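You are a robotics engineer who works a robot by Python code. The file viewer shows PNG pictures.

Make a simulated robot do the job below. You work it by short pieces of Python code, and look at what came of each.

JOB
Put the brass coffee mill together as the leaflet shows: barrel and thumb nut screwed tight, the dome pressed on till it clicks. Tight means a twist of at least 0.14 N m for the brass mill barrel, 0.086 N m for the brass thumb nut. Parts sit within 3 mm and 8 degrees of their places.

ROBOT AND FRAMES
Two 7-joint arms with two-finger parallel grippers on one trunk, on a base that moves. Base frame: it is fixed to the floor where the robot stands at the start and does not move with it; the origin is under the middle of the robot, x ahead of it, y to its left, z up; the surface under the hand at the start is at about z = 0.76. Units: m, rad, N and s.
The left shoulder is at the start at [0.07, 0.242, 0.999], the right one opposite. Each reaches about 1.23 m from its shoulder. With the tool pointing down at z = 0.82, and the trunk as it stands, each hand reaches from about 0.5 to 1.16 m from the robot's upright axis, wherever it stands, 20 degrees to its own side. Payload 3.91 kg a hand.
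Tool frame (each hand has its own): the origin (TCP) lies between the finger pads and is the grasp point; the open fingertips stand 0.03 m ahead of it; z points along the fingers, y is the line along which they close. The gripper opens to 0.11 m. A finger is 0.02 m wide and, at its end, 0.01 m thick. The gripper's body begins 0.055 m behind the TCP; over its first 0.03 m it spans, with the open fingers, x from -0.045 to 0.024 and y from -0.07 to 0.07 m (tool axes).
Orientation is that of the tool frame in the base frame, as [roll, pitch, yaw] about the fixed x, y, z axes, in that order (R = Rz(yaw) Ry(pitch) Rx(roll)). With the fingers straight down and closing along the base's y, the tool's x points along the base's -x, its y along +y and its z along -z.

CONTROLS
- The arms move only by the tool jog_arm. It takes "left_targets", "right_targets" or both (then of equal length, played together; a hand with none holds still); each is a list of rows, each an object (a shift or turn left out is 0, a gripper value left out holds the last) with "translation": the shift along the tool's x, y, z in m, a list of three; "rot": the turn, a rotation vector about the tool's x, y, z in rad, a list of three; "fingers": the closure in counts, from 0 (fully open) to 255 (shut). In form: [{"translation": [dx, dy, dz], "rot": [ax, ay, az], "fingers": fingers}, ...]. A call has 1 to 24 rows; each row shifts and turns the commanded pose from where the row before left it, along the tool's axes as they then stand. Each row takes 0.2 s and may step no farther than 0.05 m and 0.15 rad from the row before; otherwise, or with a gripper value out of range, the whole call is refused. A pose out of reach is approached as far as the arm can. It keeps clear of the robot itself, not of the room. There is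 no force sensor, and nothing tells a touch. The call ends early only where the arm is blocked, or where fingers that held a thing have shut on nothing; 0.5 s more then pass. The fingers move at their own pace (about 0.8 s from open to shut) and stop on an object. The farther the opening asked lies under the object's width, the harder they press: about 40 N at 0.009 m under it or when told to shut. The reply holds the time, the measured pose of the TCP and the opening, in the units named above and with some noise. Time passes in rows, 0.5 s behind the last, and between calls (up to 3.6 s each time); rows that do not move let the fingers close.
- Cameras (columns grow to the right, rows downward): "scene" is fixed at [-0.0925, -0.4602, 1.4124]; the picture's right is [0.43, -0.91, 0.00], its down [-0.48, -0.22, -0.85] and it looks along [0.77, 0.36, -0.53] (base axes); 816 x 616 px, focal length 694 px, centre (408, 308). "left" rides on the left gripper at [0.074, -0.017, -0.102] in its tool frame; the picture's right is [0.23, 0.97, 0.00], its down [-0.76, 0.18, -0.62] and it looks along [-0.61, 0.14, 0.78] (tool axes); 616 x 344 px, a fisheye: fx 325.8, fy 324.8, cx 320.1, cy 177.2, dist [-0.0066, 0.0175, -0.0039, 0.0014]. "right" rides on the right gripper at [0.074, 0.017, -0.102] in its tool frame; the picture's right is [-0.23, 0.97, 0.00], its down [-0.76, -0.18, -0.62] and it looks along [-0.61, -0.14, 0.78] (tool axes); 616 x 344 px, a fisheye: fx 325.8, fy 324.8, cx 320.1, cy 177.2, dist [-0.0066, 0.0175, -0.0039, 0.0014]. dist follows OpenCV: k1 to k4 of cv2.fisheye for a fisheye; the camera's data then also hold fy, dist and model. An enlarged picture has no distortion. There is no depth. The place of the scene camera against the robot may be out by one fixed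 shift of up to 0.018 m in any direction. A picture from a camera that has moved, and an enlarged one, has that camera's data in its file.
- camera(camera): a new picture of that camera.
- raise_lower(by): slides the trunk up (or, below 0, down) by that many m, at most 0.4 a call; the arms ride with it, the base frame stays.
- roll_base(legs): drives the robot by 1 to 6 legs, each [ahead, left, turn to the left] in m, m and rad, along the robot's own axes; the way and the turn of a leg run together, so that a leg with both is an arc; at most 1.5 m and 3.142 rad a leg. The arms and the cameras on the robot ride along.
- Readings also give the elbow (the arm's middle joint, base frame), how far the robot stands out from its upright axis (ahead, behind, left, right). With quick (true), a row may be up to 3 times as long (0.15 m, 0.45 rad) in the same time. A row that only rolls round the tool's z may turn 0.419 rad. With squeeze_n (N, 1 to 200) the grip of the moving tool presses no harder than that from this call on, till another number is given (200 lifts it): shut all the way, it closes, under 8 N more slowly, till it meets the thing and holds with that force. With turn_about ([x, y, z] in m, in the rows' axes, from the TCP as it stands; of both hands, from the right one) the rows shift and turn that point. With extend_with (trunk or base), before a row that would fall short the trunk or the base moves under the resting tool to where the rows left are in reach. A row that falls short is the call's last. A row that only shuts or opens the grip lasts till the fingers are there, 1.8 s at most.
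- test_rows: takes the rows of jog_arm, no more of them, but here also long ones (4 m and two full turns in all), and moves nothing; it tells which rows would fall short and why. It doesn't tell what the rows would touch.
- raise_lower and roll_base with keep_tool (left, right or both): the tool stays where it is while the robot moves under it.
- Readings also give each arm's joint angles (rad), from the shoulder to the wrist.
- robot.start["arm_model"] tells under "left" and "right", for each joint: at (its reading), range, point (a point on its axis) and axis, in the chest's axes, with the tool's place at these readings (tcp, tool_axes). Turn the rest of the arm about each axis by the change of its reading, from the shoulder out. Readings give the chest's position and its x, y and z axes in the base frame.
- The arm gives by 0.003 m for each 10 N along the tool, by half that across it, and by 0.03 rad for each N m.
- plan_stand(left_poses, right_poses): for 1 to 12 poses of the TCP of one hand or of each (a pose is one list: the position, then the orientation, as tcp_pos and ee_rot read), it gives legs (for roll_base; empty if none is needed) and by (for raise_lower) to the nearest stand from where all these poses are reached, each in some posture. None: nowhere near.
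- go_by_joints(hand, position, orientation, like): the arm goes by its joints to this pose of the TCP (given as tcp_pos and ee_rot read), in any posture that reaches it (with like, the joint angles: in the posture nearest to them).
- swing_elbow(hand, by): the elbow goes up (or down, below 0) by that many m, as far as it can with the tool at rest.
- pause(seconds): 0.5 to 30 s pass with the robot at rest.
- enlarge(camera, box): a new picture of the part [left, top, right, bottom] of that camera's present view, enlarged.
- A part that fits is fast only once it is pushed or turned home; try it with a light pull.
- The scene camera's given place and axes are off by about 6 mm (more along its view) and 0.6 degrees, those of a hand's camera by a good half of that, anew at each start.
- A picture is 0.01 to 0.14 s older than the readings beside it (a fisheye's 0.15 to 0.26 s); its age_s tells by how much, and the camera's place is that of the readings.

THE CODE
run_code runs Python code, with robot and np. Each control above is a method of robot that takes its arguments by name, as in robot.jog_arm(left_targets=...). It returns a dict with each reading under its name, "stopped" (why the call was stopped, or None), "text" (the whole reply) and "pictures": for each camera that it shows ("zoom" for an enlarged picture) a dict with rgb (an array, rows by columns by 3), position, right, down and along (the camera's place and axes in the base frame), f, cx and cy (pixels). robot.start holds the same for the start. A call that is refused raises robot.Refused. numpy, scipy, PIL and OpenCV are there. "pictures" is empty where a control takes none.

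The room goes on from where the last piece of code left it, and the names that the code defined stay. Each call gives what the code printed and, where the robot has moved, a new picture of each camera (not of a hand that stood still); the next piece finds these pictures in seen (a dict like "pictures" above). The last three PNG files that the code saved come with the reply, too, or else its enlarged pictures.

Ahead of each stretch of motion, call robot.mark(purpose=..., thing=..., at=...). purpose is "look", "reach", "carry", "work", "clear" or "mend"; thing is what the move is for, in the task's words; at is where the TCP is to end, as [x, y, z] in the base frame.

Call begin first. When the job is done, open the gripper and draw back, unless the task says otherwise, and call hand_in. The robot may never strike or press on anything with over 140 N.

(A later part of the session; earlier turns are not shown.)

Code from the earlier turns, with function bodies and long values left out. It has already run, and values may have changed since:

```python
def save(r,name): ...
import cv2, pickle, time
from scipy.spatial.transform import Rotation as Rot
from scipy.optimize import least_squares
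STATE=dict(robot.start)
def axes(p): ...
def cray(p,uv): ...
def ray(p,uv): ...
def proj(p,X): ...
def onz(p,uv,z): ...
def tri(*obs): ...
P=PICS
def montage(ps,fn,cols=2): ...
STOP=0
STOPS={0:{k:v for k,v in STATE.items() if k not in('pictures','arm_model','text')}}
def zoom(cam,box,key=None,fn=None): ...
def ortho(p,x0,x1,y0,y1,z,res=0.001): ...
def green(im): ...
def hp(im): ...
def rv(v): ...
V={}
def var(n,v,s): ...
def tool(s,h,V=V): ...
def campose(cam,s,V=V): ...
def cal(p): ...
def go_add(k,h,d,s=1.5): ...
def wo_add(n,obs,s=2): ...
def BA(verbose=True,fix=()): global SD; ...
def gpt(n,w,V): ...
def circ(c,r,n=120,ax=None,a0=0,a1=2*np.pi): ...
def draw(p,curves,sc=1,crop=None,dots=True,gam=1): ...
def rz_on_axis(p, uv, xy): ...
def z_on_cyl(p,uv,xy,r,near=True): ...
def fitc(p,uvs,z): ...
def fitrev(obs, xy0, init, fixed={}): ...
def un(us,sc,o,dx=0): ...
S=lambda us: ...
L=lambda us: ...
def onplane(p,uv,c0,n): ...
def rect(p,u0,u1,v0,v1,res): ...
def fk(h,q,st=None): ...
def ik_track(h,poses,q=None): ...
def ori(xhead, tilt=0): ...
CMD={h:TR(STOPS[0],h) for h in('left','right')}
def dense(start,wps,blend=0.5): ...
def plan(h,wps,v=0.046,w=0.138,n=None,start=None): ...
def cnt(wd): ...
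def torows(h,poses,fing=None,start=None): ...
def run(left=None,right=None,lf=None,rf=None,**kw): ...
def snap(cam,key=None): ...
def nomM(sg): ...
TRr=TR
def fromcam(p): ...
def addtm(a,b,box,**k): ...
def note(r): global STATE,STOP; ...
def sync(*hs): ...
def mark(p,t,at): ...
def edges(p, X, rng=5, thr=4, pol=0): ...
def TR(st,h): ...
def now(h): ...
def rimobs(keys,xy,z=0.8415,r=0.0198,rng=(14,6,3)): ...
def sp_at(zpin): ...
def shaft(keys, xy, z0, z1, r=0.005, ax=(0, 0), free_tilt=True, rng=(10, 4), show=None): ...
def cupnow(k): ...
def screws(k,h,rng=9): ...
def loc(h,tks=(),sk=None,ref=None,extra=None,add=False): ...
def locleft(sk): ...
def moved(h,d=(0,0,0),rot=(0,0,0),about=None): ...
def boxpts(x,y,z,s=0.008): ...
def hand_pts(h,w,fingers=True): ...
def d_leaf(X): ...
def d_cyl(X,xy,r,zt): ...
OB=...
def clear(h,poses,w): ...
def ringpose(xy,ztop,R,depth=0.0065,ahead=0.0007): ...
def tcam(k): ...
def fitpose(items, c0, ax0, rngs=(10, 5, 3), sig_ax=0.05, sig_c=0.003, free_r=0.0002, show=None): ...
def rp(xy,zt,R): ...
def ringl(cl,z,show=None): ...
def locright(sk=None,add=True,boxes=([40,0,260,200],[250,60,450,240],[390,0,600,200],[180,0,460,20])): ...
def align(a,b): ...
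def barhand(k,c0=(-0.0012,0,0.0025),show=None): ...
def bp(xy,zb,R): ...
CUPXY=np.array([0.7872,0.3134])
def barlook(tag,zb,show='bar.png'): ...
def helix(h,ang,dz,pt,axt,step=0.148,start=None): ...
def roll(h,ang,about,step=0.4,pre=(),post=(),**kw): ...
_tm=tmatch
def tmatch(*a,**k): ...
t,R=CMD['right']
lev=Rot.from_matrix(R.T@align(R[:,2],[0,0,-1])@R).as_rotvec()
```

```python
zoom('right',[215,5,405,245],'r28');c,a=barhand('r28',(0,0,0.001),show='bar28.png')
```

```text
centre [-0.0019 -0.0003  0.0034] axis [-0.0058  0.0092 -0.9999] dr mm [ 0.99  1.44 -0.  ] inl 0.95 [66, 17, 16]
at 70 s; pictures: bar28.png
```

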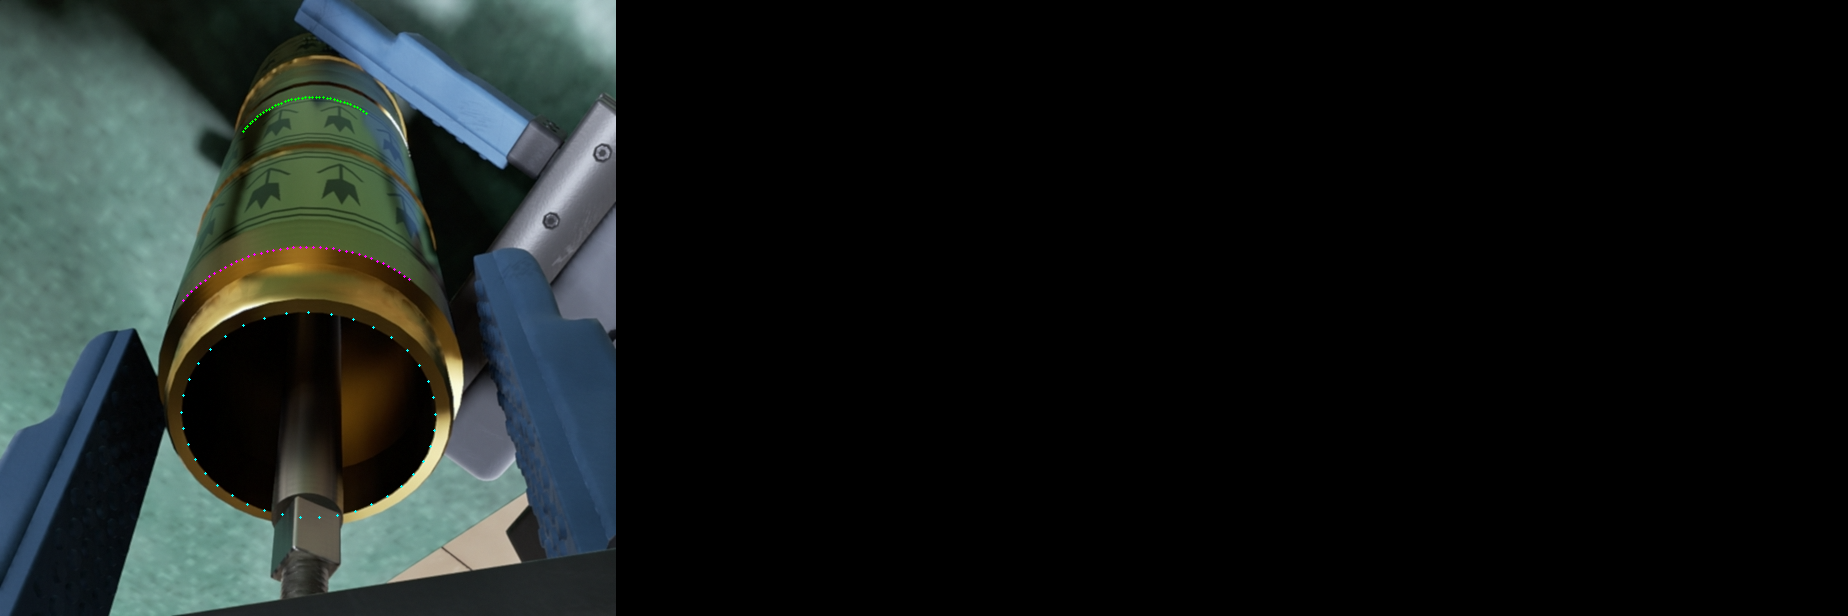

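```python
c,a=barhand('r28',(0,-0.0002,-0.001))
def stroke(ang,feed,ab,**kw): return roll('right',ang-0.28,ab,pre=[{'fingers':255},{'translation':[0,0,feed*0.6],'rot':[0,0,0.14]}],post=[{'translation':[0,0,feed*0.4],'rot':[0,0,0.14]}],**kw)
def back(ang,up,w,d=(0,0),**kw): return roll('right',-(ang-0.28),[0,0,0],pre=[{'fingers':cnt(w)},{'translation':[float(d[0]),float(d[1]),-up],'rot':[0,0,-0.14]}],post=[{'rot':[0,0,-0.14]}],**kw)
if np.abs(c[:2]).max()<0.0012: r=stroke(5.3,0.0017,[c[0],0,0])
```

```text
centre [-0.002  -0.0003  0.0034] axis [-0.0057  0.0105 -0.9999] dr mm [ 1.    1.45 -0.  ] inl 0.94 [66, 17, 16]
at 70 s; pictures: none, as the robot has not moved
```

```python
def unwrap(p,c,ax,r,z0,z1,a0,a1,res=0.0001):
    M=align([0,0,1],ax);Z,A=np.meshgrid(np.arange(z1,z0,-res),np.radians(np.arange(a0,a1,0.2)),indexing='ij')
    X=np.c_[r*np.cos(A).ravel(),r*np.sin(A).ravel(),Z.ravel()]@M.T+c;uv=proj(p,X).reshape(Z.shape+(2,)).astype(np.float32);return cv2.remap(p['rgb'],uv[...,0],uv[...,1],cv2.INTER_CUBIC)
t,R=tool(27,'left');CL=(np.array([0.7871,0.3141,0.8299])-t)@R;CLA=R[2]
def lwrap(k): return unwrap(tcam(k),CL,CLA,0.026,-0.008,0.035,35,135)
zoom('left',[220,0,500,190],'l29');zoom('right',[215,5,405,245],'r29')
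montage([lwrap(k) for k in('l25','l27','l29')]+[P['r28'],P['r29']],'w29.png',3);barhand('r29',(0,0,-0.001))
```

```text
centre [-0.0019 -0.0003  0.0033] axis [-0.006   0.0107 -0.9999] dr mm [ 0.98  1.43 -0.  ] inl 0.94 [66, 17, 16]
at 70 s; pictures: w29.png
```

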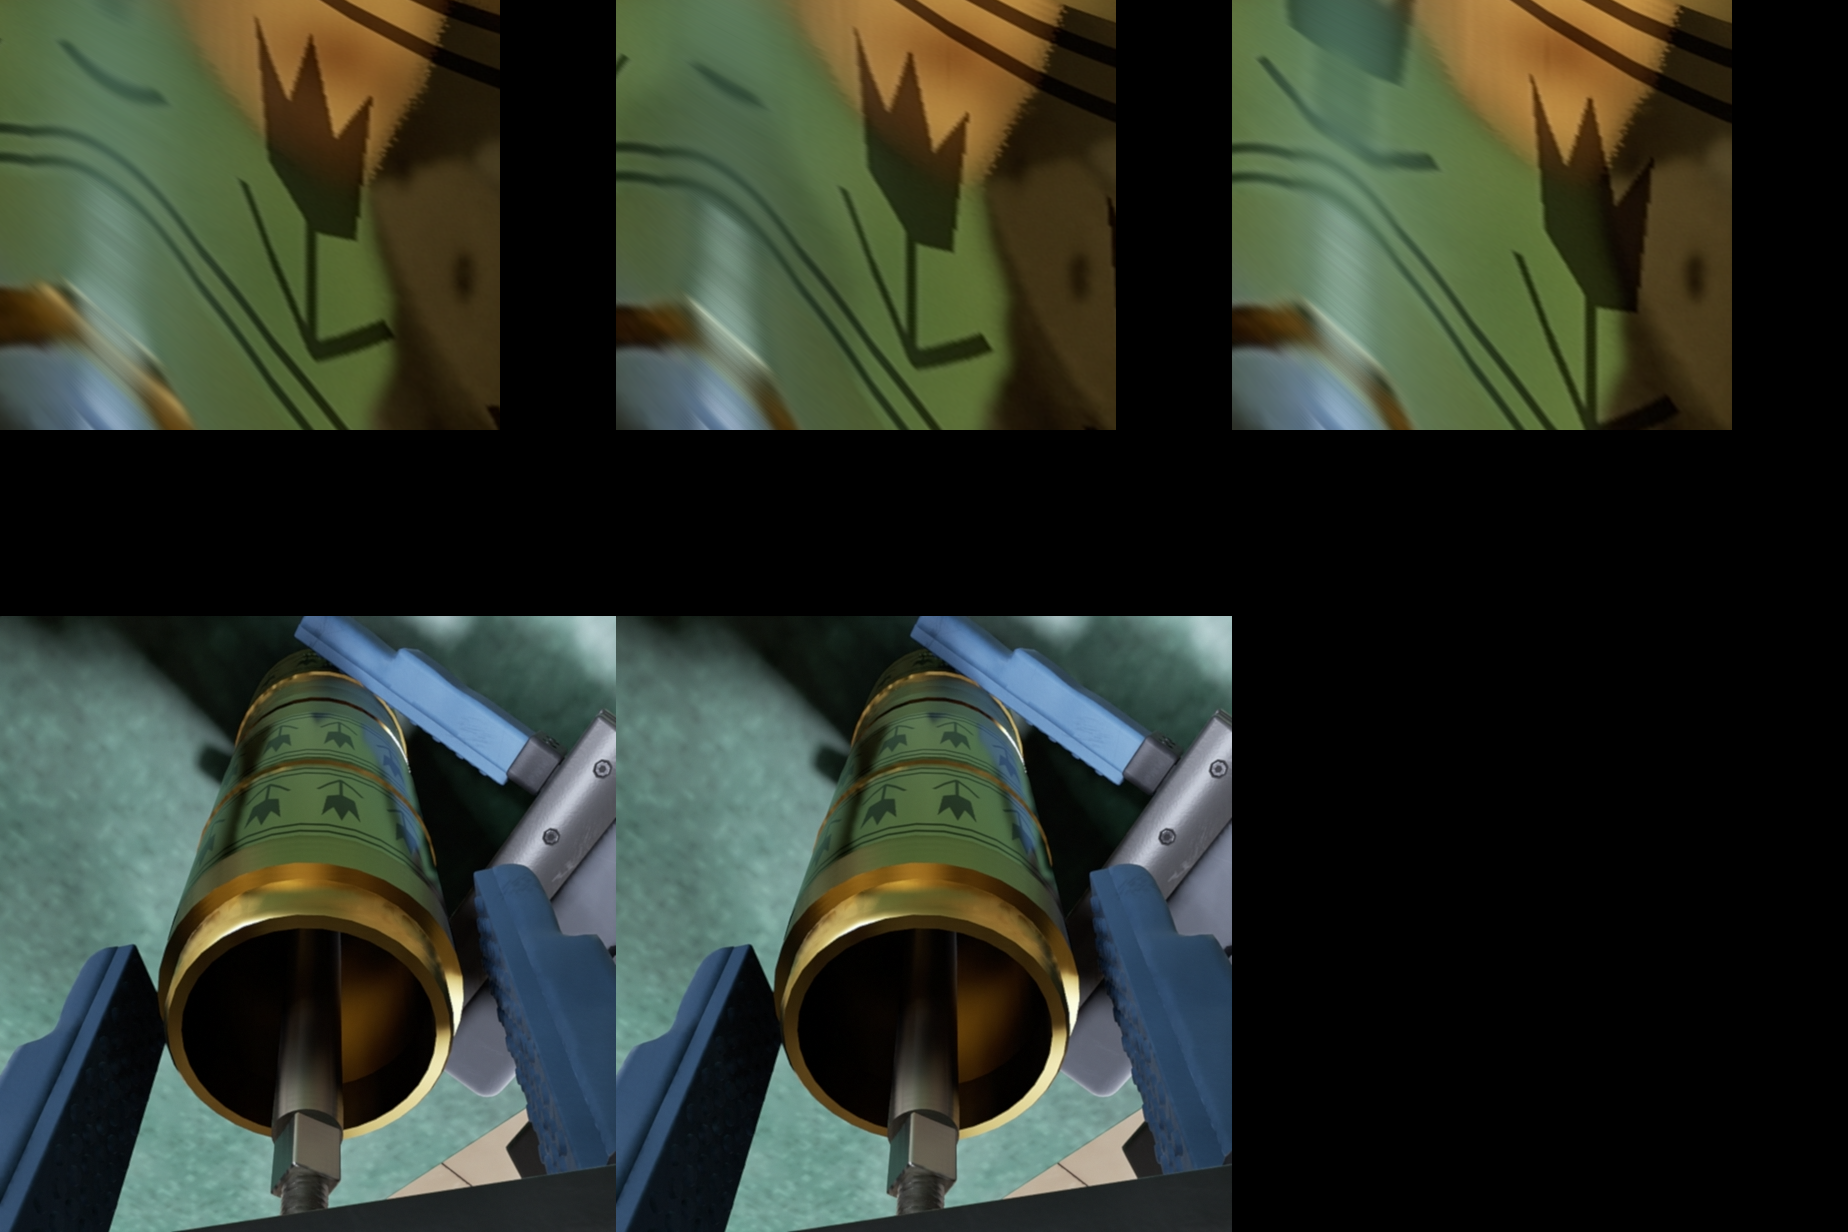

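```python
def fitpose(items,c0,ax0,rngs=(10,5,3),sig_ax=0.05,sig_c=0.003,free_r=0.0002,show=None):
    c0=np.array(c0,float);ax0=np.array(ax0,float)/np.linalg.norm(ax0);B=align([0,0,1],ax0);x=np.zeros(5+len(items))
    def pose(x): return c0+x[:3],B@rv([x[3],x[4],0])
    for g_ in rngs:
        c,M=pose(x);E=[]
        for i,(p,r_,dz,a0,a1,pol) in enumerate(items):
            X=circ([0,0,dz],r_+x[5+i],max(8,int(abs(a1-a0)/5)),None,np.radians(a0),np.radians(a1))@M.T+c
            e=edges(p,X,g_ if p['cam']!='scene' else max(2,g_/2),pol=pol);E.append(cray(p,e)@axes(p).T if len(e) else np.zeros((0,3)))
        def f(x):
            c,M=pose(x);r=[x[:3]/sig_c,x[3:5]/sig_ax,x[5:]/free_r]
            for i,((p,r_,dz,*_),D) in enumerate(zip(items,E)):
                o=(p['position']-c)@M;d=D@M;s=(dz-o[2])/d[:,2];Q=(o+d*s[:,None])[:,:2];n=Q/np.linalg.norm(Q,axis=1)[:,None]
                k=np.abs(d[:,2])/np.hypot(d[:,2],(d[:,:2]*n).sum(1));e=(np.linalg.norm(Q,axis=1)-r_-x[5+i])*k/s*p['f']/0.7;h=g_/2.
                r.append(np.sign(e)*h*np.sqrt(np.log1p((e/h)**2)))
            return np.concatenate(r)
        s=least_squares(f,x,x_scale=1e-3);x=s.x
    c,M=pose(x);print('centre',c,'axis',M[:,2],'dr mm',(x[5:]*1e3).round(2),'inl',(np.abs(s.fun)<1.5).mean().round(2),[len(e) for e in E])
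    if show:
        ims={}
        for i,(p,r_,dz,a0,a1,pol) in enumerate(items): ims.setdefault(p.get('key'),(p,[]))[1].append(circ([0,0,dz],r_+x[5+i],40,None,np.radians(a0),np.radians(a1))@M.T+c)
        montage([draw(p,cs) for p,cs in ims.values()],show,len(ims))
    return c,M[:,2]
def unwrap(p,c,ax,r,z0,z1,half=50,res=0.0001):
    M=align([0,0,1],ax);v=(p['position']-c)@M;am=np.degrees(np.arctan2(v[1],v[0]));Z,A=np.meshgrid(np.arange(z1,z0,-res),np.radians(am+np.arange(-half,half,0.2)),indexing='ij')
    X=np.c_[r*np.cos(A).ravel(),r*np.sin(A).ravel(),Z.ravel()]@M.T+c;uv=proj(p,X).reshape(Z.shape+(2,)).astype(np.float32);return cv2.remap(p['rgb'],uv[...,0],uv[...,1],cv2.INTER_CUBIC)
def lwrap(k): return unwrap(tcam(k),CL,CLA,0.026,-0.008,0.035)
c,a=barhand('r28',(0,-0.0002,-0.001))
if np.abs(c[:2]).max()<0.0015: r=stroke(5.3,0.0017,[c[0],0,0])
```

```text
centre [ 0.0011  0.0005 -0.0009] axis [ 0.0139  0.0152 -0.9998] dr mm [-0.02  0.08 -0.04] inl 0.94 [66, 17, 16]
stop 29 t 74.2 stopped: None chest [0.0101, 0.0052, 0.9982] [0.0104, 0.0058, 0.9999]
  left [0.787  0.3208 0.7954] err mm [-0.4  1.   0.1] rot mrad [1. 2. 0.] w 0.0511 q [ 1.18  1.1  -1.27  1.65  2.54 -1.07  1.74] elbow [0.33 0.71 0.9 ]
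  right [0.7872 0.3145 0.9407] err mm [ 0.1 -0.4 -3.2] rot mrad [2. 2. 5.] w 0.051 q [ 2.13 -0.19 -2.11  1.18 -0.79  1.27  2.44] elbow [ 0.53 -0.11  1.26]
["right joints allow a turn about the tool's z of: [0.698, -5.585]"]
at 74 s; pictures: scene, right
```

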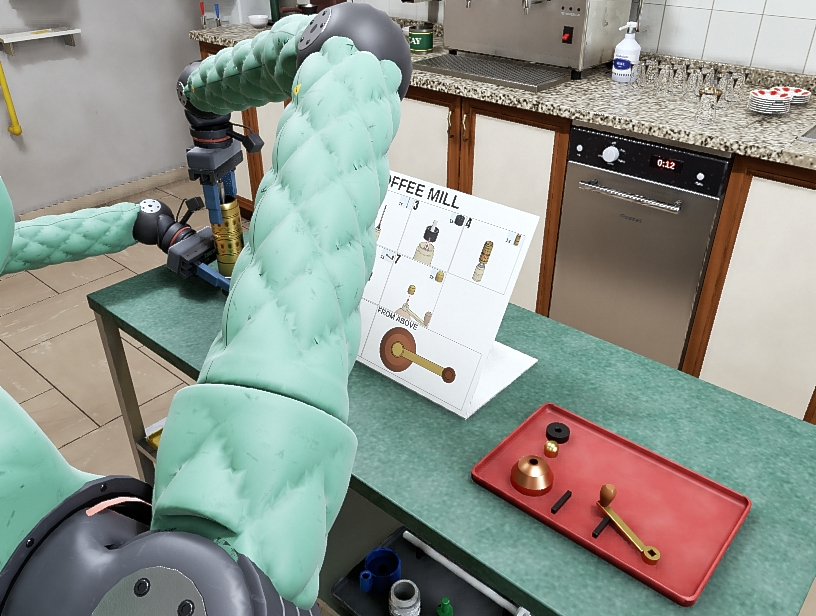

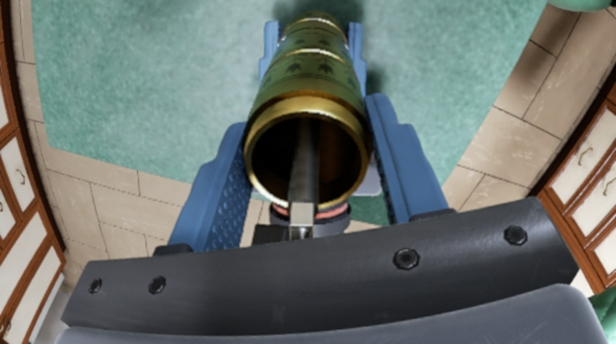

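```python
P['l28']=P['l29'];zoom('left',[220,0,500,190],'l29');zoom('right',[215,5,405,245],'r29')
montage([lwrap(k) for k in('l25','l27','l28','l29')]+[P['r28'],P['r29']],'w29.png',4);c,a=barhand('r29',(0.0008,0,-0.002))
```

```text
centre [ 0.0014 -0.0001 -0.0016] axis [-0.0061 -0.0021 -1.    ] dr mm [ 0.01 -0.01  0.  ] inl 0.98 [67, 17, 16]
at 74 s; pictures: none, as the robot has not moved
```

View /workdir/runs/start0/w29.png

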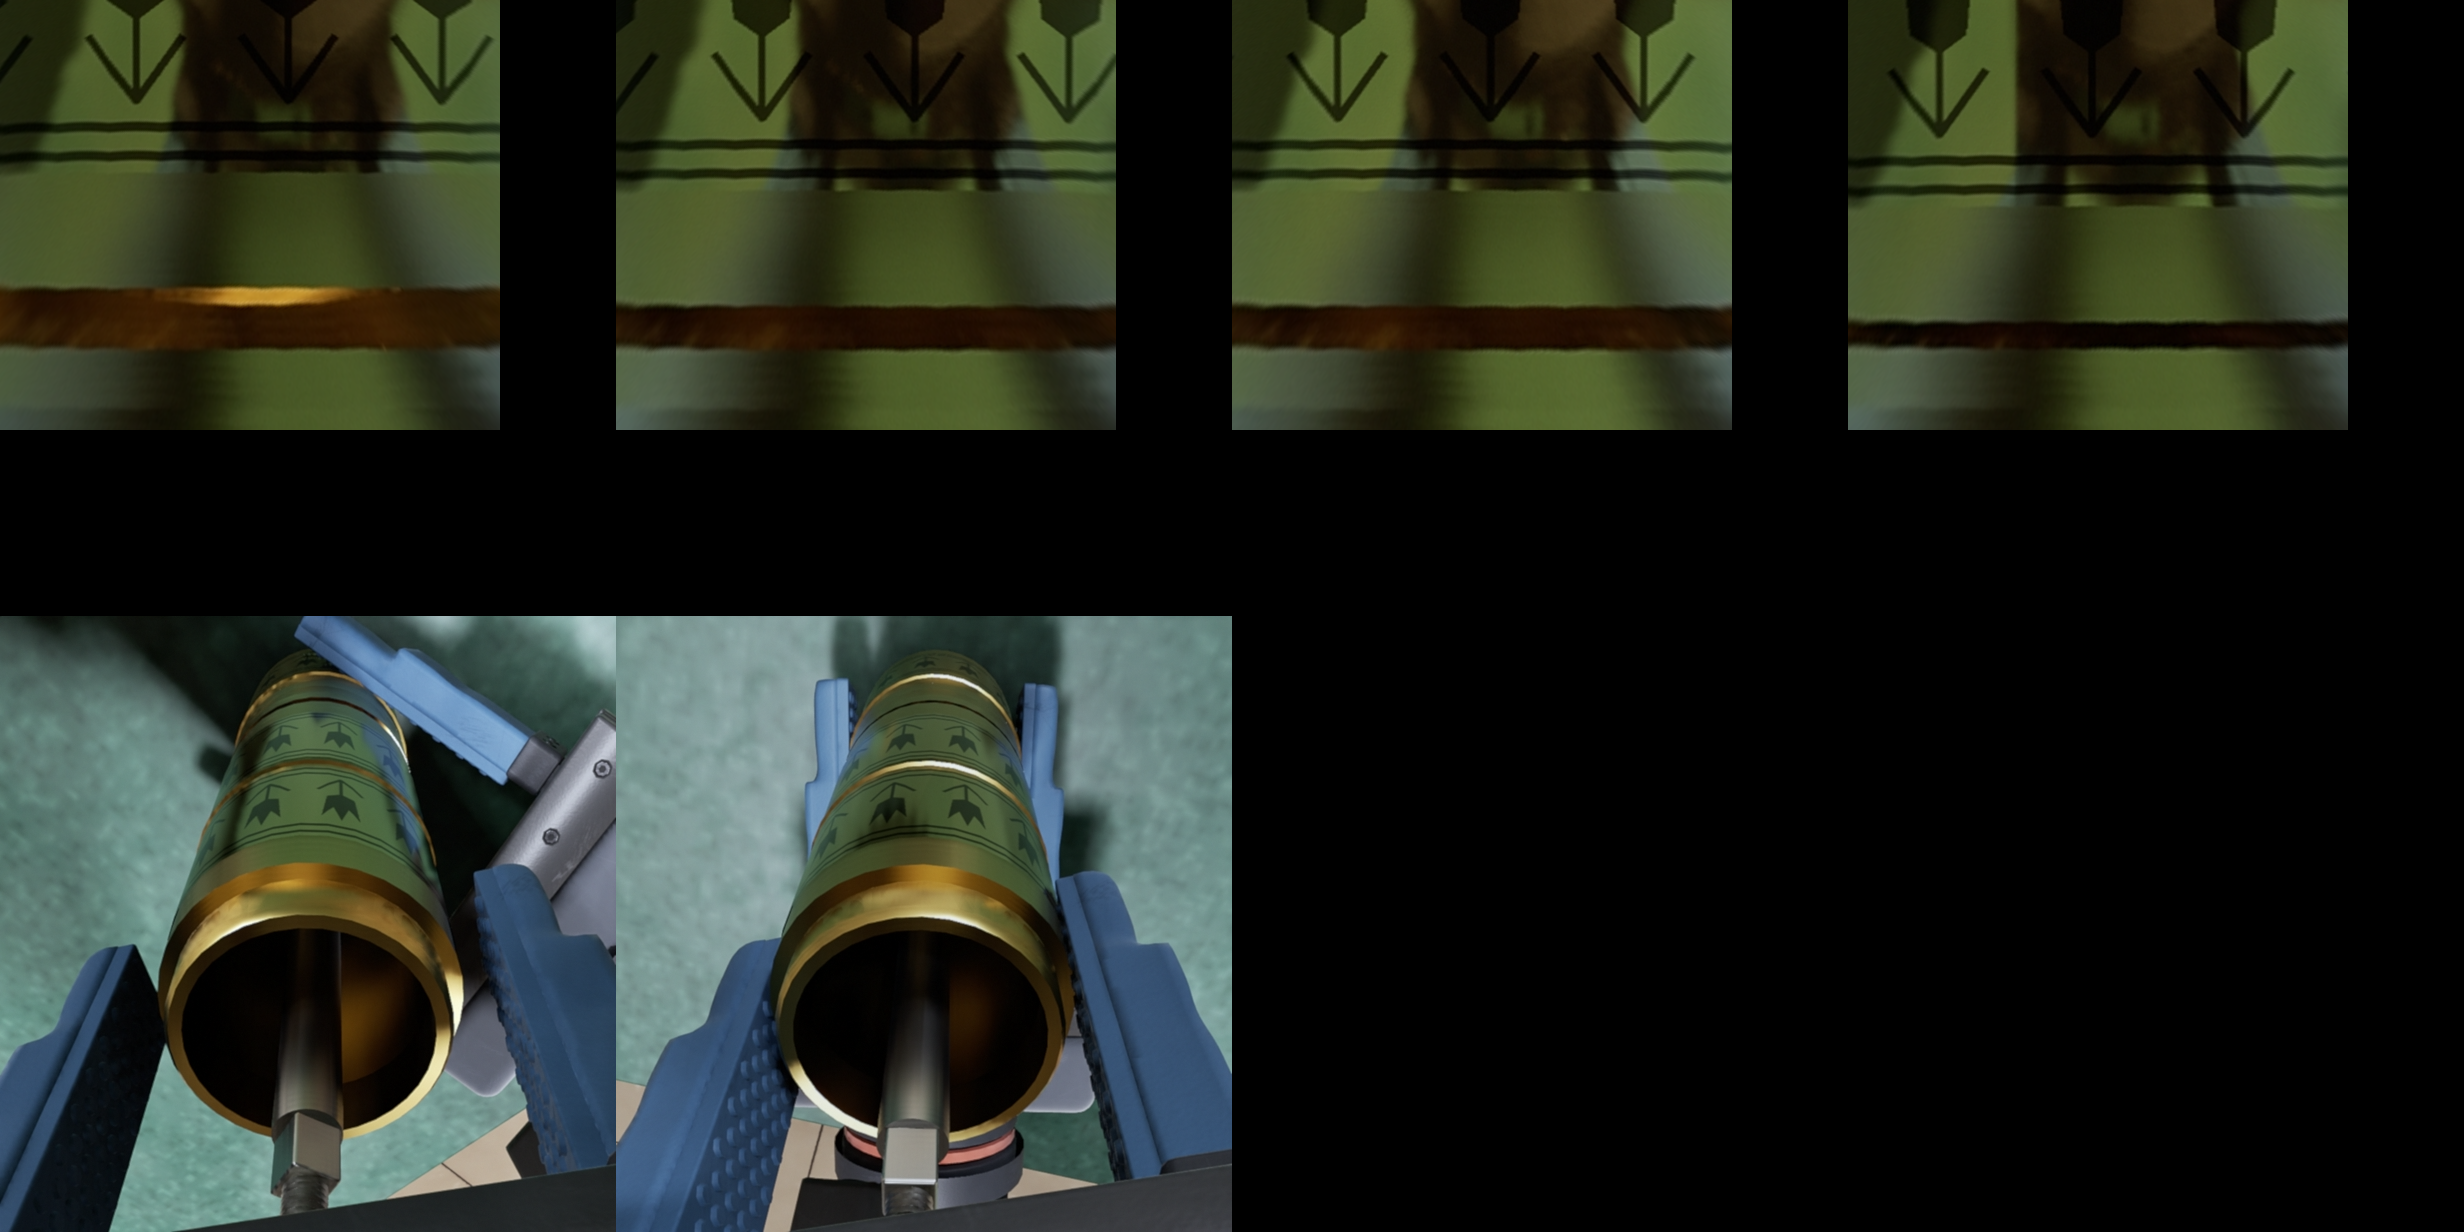

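```python
def back(ang,up,w,d=(0,0),**kw): return roll('right',-(ang-0.28),[0,0,0],pre=[{'fingers':cnt(w)},{'rot':[0,0,0]},{'translation':[float(d[0]),float(d[1]),-up],'rot':[0,0,-0.14]}],post=[{'rot':[0,0,-0.14]}],**kw)
r=back(5.3,0.0017,0.064,d=(0.0009,0))
if not r['stopped']: r=stroke(5.3,0.0017,[0,0,0])
```

```text
stop 30 t 78.3 stopped: None chest [0.0105, 0.005, 0.9977] [0.0107, 0.0056, 0.9999]
  left [0.7869 0.3212 0.7953] err mm [-0.5  1.4  0. ] rot mrad [1. 2. 1.] w 0.0511 q [ 1.18  1.1  -1.26  1.65  2.54 -1.07  1.74] elbow [0.33 0.71 0.9 ]
  right [0.7864 0.3136 0.9436] err mm [-0.9 -0.4 -2. ] rot mrad [0. 1. 7.] w 0.064 q [ 1.8  -0.09 -1.61  1.18 -1.35  1.6  -2.68] elbow [ 0.59 -0.16  1.12]
["right joints allow a turn about the tool's z of: [5.934, -0.175]"]
stop 31 t 82.9 stopped: None chest [0.01, 0.0053, 0.9982] [0.0102, 0.0059, 0.9999]
  left [0.7867 0.321  0.7954] err mm [-0.7  1.2  0.1] rot mrad [ 1.  1. -0.] w 0.0511 q [ 1.18  1.1  -1.27  1.65  2.54 -1.08  1.74] elbow [0.33 0.71 0.9 ]
  right [0.7873 0.3132 0.9409] err mm [ 0.  -0.8 -3. ] rot mrad [ 4. -1.  0.] w 0.0519 q [ 2.12 -0.18 -2.1   1.18 -0.81  1.27  2.45] elbow [ 0.53 -0.12  1.26]
["right joints allow a turn about the tool's z of: [0.698, -5.585]"]
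at 83 s; pictures: scene
```

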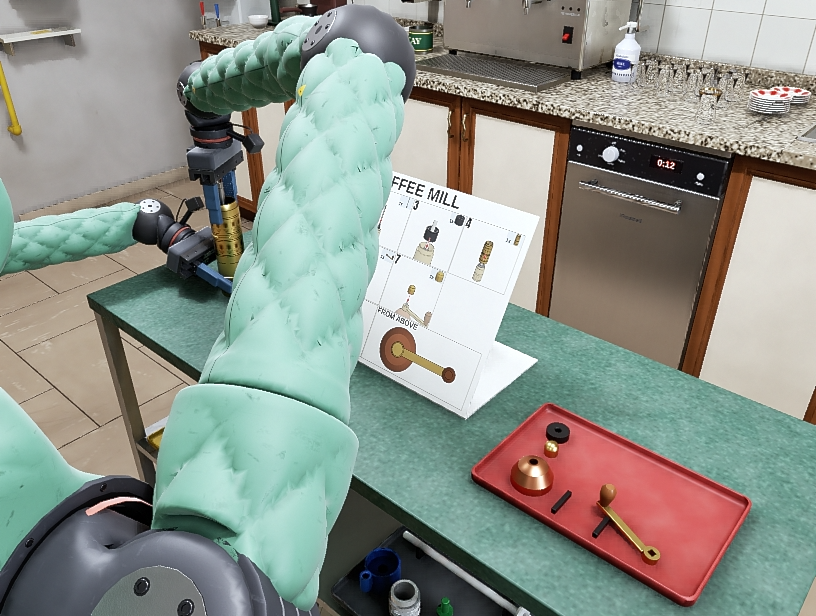

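```python
zoom('left',[220,0,500,190],'l31');zoom('right',[215,5,405,245],'r31')
montage([lwrap(k) for k in('l29','l31')]+[P['r31']],'w31.png',3);c,a=barhand('r31',(0.0005,0,0.0))
```

```text
centre [ 0.0002 -0.0001  0.0003] axis [-0.0059 -0.0027 -1.    ] dr mm [ 0.   -0.01  0.01] inl 0.95 [71, 17, 15]
at 83 s; pictures: w31.png
```

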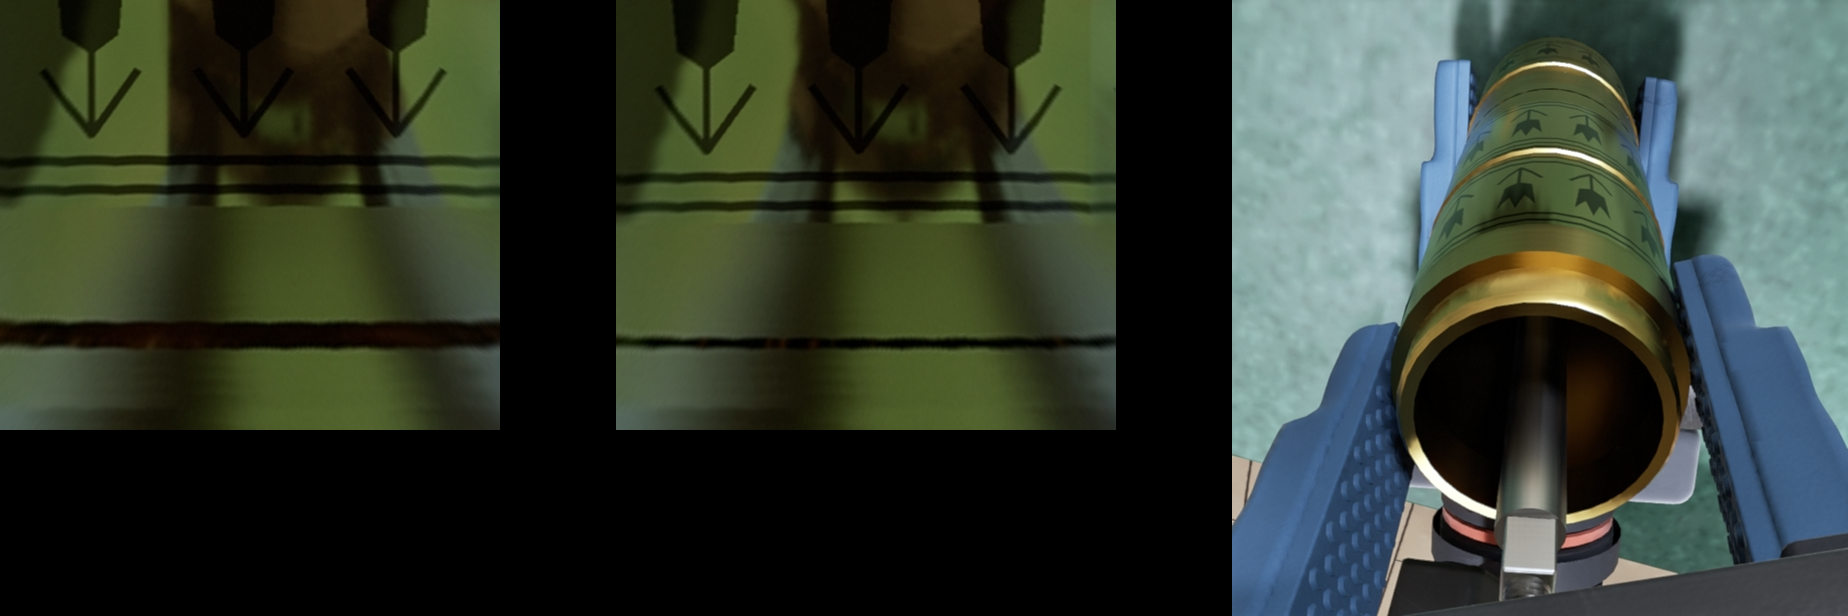

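```python
r=back(5.3,0.001,0.064)
if not r['stopped']: r=stroke(2.9,0.001,[0,0,0])
```

```text
stop 32 t 87.6 stopped: None chest [0.0105, 0.005, 0.9979] [0.0107, 0.0056, 0.9999]
  left [0.7869 0.3212 0.7953] err mm [-0.5  1.4  0. ] rot mrad [ 1.  2. -1.] w 0.0511 q [ 1.18  1.1  -1.26  1.65  2.54 -1.07  1.74] elbow [0.33 0.71 0.9 ]
  right [0.7868 0.313  0.9418] err mm [-0.5 -1.1 -3.1] rot mrad [-1. -0.  5.] w 0.0636 q [ 1.79 -0.09 -1.59  1.18 -1.36  1.61 -2.68] elbow [ 0.59 -0.16  1.12]
["right joints allow a turn about the tool's z of: [5.934, -0.175]"]
stop 33 t 91.2 stopped: None chest [0.0104, 0.005, 0.998] [0.0106, 0.0056, 0.9999]
  left [0.7873 0.3212 0.7943] err mm [-0.1  1.4 -1. ] rot mrad [ 2.  1. -6.] w 0.0511 q [ 1.18  1.1  -1.26  1.65  2.54 -1.08  1.74] elbow [0.33 0.71 0.9 ]
  right [0.7868 0.3125 0.9412] err mm [-0.5 -1.5 -2.7] rot mrad [ 1.  1. 11.] w 0.051 q [ 1.92 -0.1  -1.8   1.18 -1.15  1.46  0.17] elbow [ 0.57 -0.15  1.17]
["right joints allow a turn about the tool's z of: [3.142, -3.142]"]
at 91 s; pictures: scene, right
```

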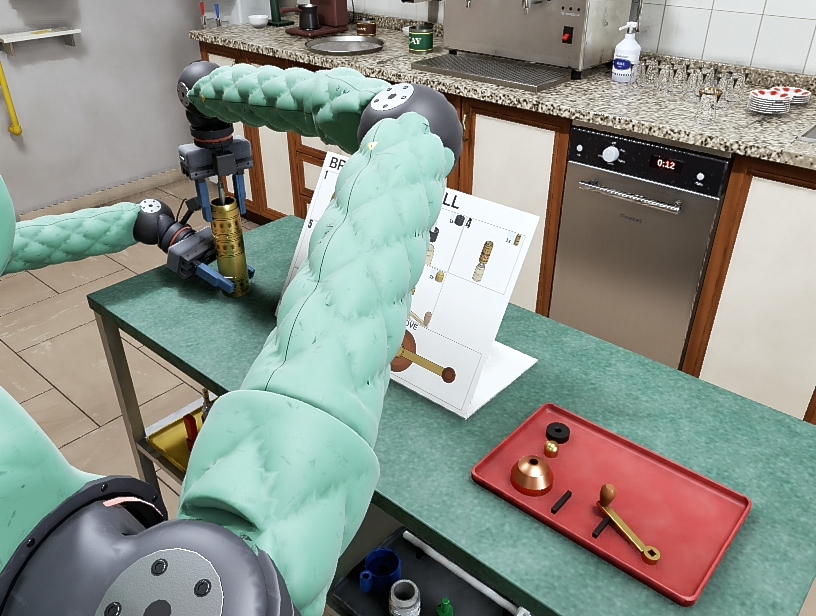

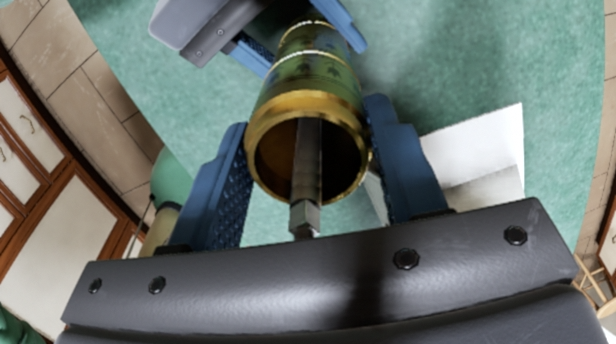

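```python
def phase(tag):
    zoom('left',[220,0,500,190],'l'+tag);zoom('right',[215,5,405,245],'r'+tag);zoom('scene',[160,200,296,303],'s'+tag);zoom('left',[500,0,610,110],'lfar'+tag)
    return [lwrap('l'+tag),unwrap(tcam('r'+tag),np.array([0,0,0.001]),[0,0,-1.],0.026,-0.058,-0.015),unwrap(cal('s'+tag),np.r_[0.7872,0.3138,0.76],[0,0,1],0.026,0,0.043)]
W=phase('33');montage(W,'w33.png',3)
```

```text
at 91 s; pictures: w33.png
```

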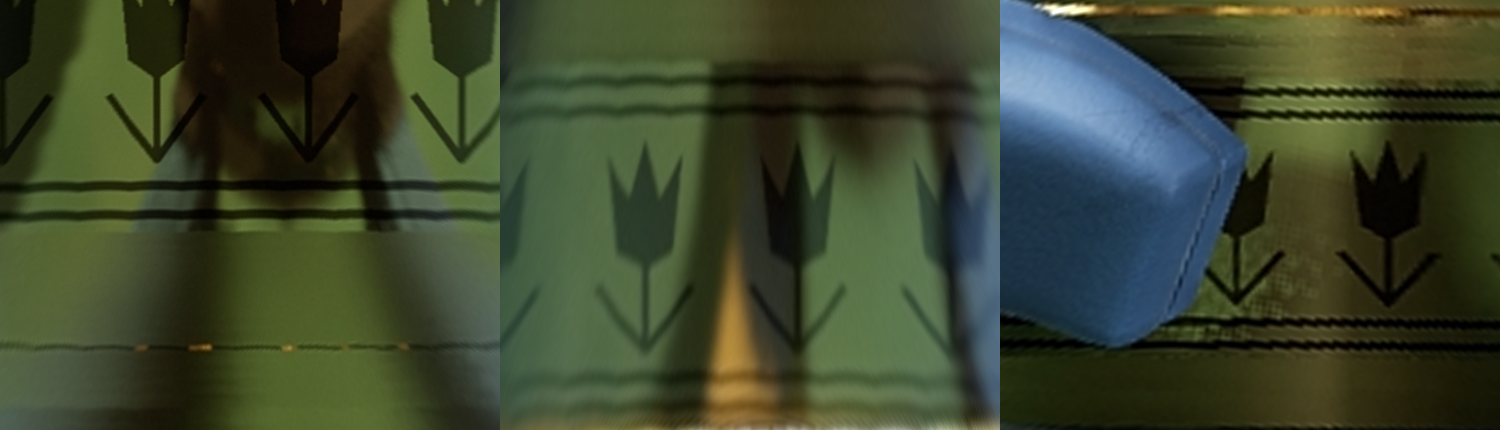

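```python
r=roll('right',0.2,[0,0,0],step=0.07)
```

```text
stop 34 t 92.3 stopped: None chest [0.0103, 0.005, 0.9977] [0.0105, 0.0056, 0.9999]
  left [0.787  0.3215 0.7946] err mm [-0.5  1.7 -0.7] rot mrad [-2.  1. -9.] w 0.0511 q [ 1.17  1.1  -1.26  1.64  2.55 -1.08  1.73] elbow [0.33 0.71 0.9 ]
  right [0.7865 0.3135 0.942 ] err mm [-0.8 -0.6 -1.9] rot mrad [-4.  4. 12.] w 0.0516 q [ 1.94 -0.11 -1.83  1.18 -1.12  1.45  0.36] elbow [ 0.57 -0.14  1.18]
["right joints allow a turn about the tool's z of: [2.793, -3.316]"]
at 92 s; pictures: scene, right
```

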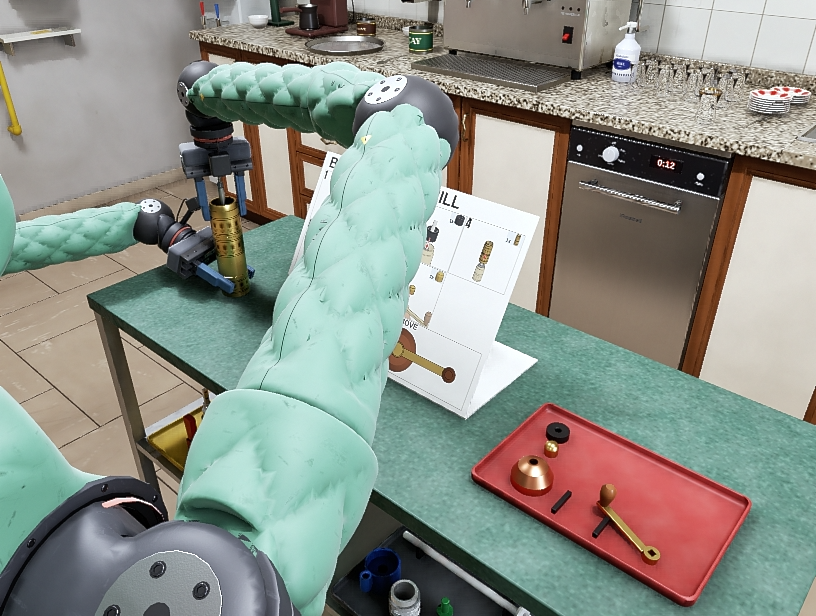

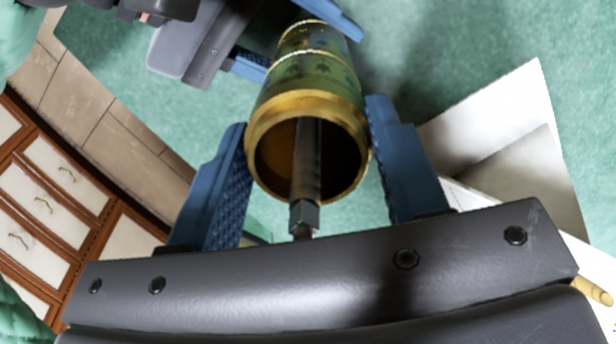

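```python
W2=phase('34');montage(W+W2,'w34.png',3)
def rotbetween(ka,kb):
    a,b=P[ka],P[kb];ga,gb=[cv2.cvtColor(x['rgb'],cv2.COLOR_RGB2GRAY) for x in(a,b)]
    p0=cv2.goodFeaturesToTrack(ga,150,0.03,8);p1,st,_=cv2.calcOpticalFlowPyrLK(ga,gb,p0,None,winSize=(31,31));ok=st.ravel()>0
    M=axes(cal(a));da=cray(a,p0[ok,0])@M.T;db=cray(b,p1[ok,0])@M.T
    az=np.arctan2(da[:,1],da[:,0])-np.arctan2(db[:,1],db[:,0]);return np.median(az)*1e3,np.percentile(az,[25,75])*1e3
print(rotbetween('lfar33','lfar34'));zoom('left',[420,0,590,200],'lT3_34')
for k in('lT3_23','lT3_26','lT3_27'): print(k,rotbetween(k,'lT3_34'))
```

```text
(np.float64(-3.4680788085328373), array([-3.5552, -3.3357]))
lT3_23 (np.float64(-9.141487561324046), array([-9.646 , -8.7458]))
lT3_26 (np.float64(-9.498951651166099), array([-9.7636, -9.3216]))
lT3_27 (np.float64(-9.145994810291214), array([-9.5779, -8.893 ]))
at 92 s; pictures: w34.png
```

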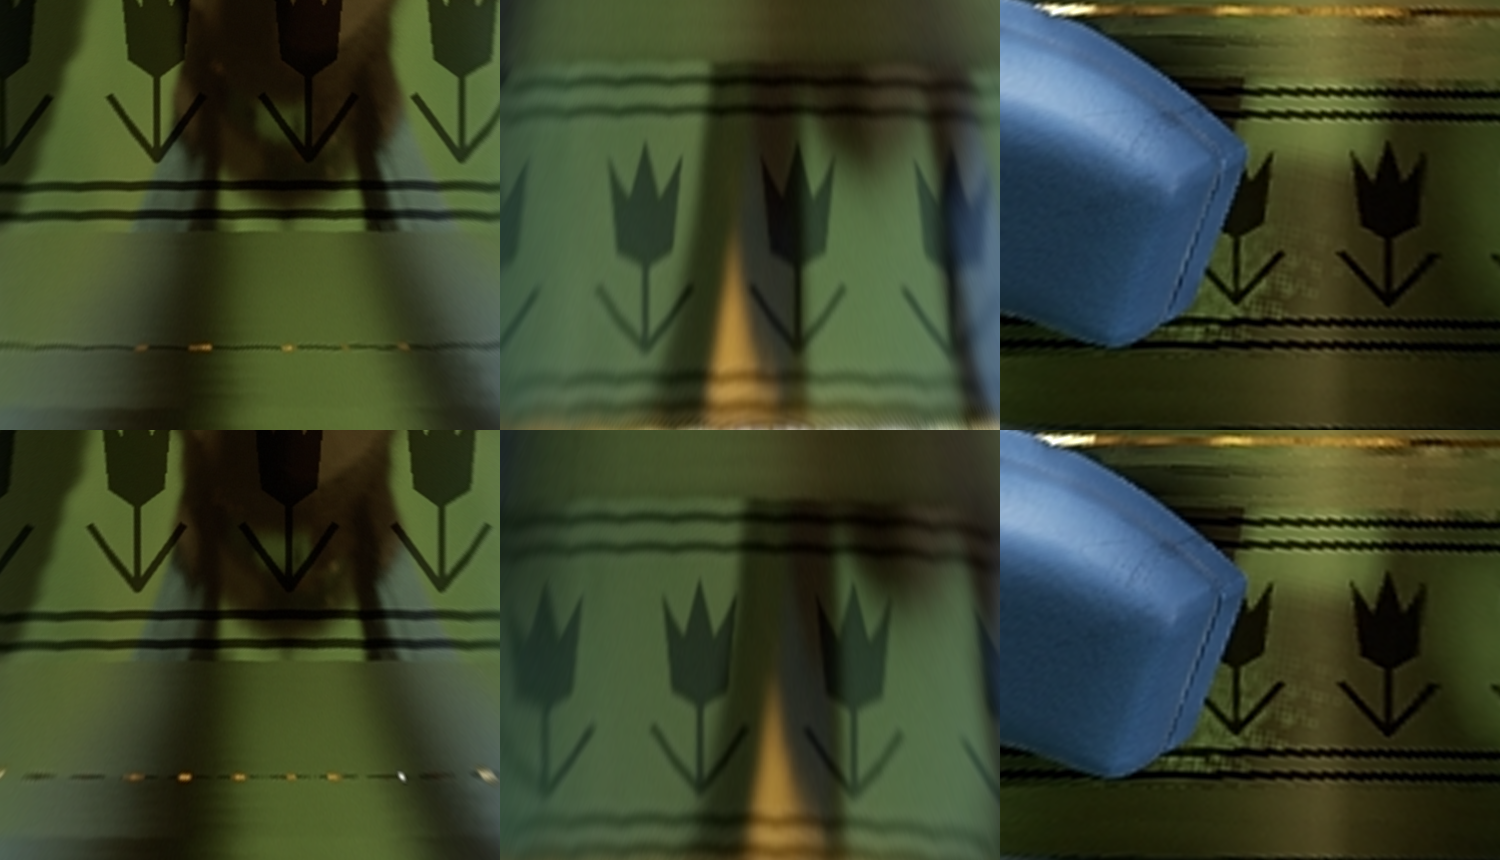

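```python
DOMEXY=V[('w','dometop')][:2].copy()
K=cal('s_crank');print([onz(K,u,0.770)[:2]-DOMEXY for u in[(140,108),(40,214)]])
del OB['barrel'];OB['mill']=(CUPXY,0.026,0.94)
t,R=CMD['right'];print(np.degrees(np.arctan2(R[1,0],R[0,0])))
mark('clear','brass mill barrel',t+[0,0,0.09])
r=run(right=[(t,R),(t,R)]+plan('right',[(t+[0,0,0.088],R)],v=0.04),rf={0:cnt(0.066)},squeeze_n=200)
```

```text
[array([-0.0023, -0.0473]), array([-0.0393, -0.0363])]
48.38180943002958
stop 35 t 94.4 stopped: None chest [0.0102, 0.005, 0.9978] [0.0104, 0.0056, 0.9999]
  left [0.787  0.3209 0.7945] err mm [-0.4  1.1 -0.8] rot mrad [ 1.  2. -1.] w 0.0511 q [ 1.18  1.1  -1.26  1.65  2.54 -1.07  1.74] elbow [0.33 0.71 0.9 ]
  right [0.786  0.3132 1.0309] err mm [-1.3 -0.8 -0.9] rot mrad [-2. -4.  4.] w 0.0657 q [ 2.02 -0.12 -1.77  1.12 -1.08  1.54  0.34] elbow [ 0.55 -0.14  1.22]
at 94 s; pictures: scene, right
```

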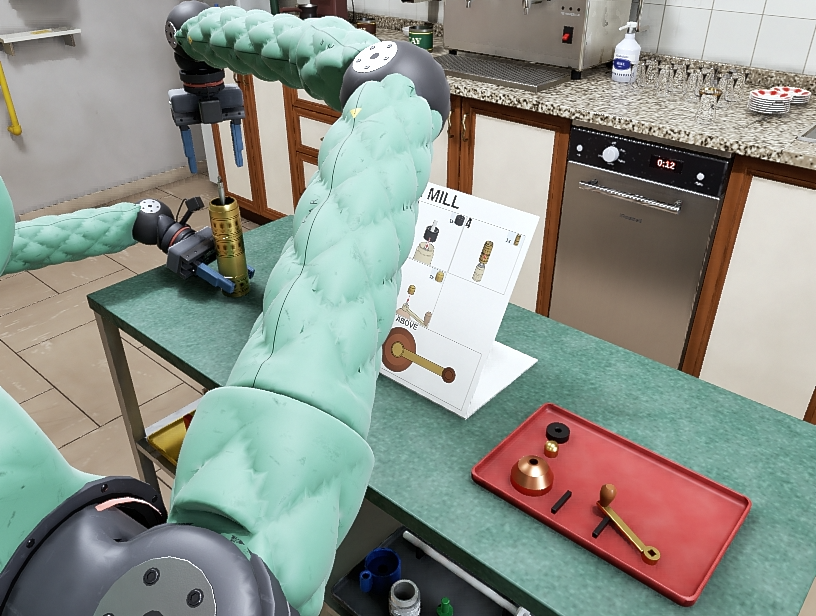

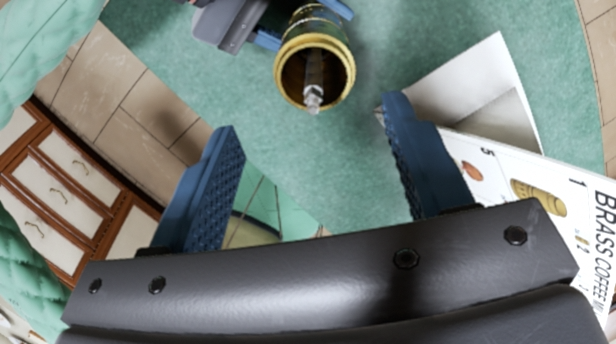

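```python
zoom('left',[220,0,500,190],'l35');zoom('left',[500,0,610,110],'lfar35');print(rotbetween('lfar34','lfar35'))
a=zoom('scene',[155,140,291,243],'s35');b=zoom('right',[255,10,385,140],'r35');locright()
montage([lwrap('l34'),lwrap('l35'),a,b],'w35.png',2)
```

```text
(np.float64(9.386869027736555), array([9.1195, 9.5552]))
loc right [0.7854 0.3139 1.0286] d [-0.6  0.7 -2.4  0.5  0.5 -1. ] n 253 0 rms 0.24
at 94 s; pictures: w35.png
```

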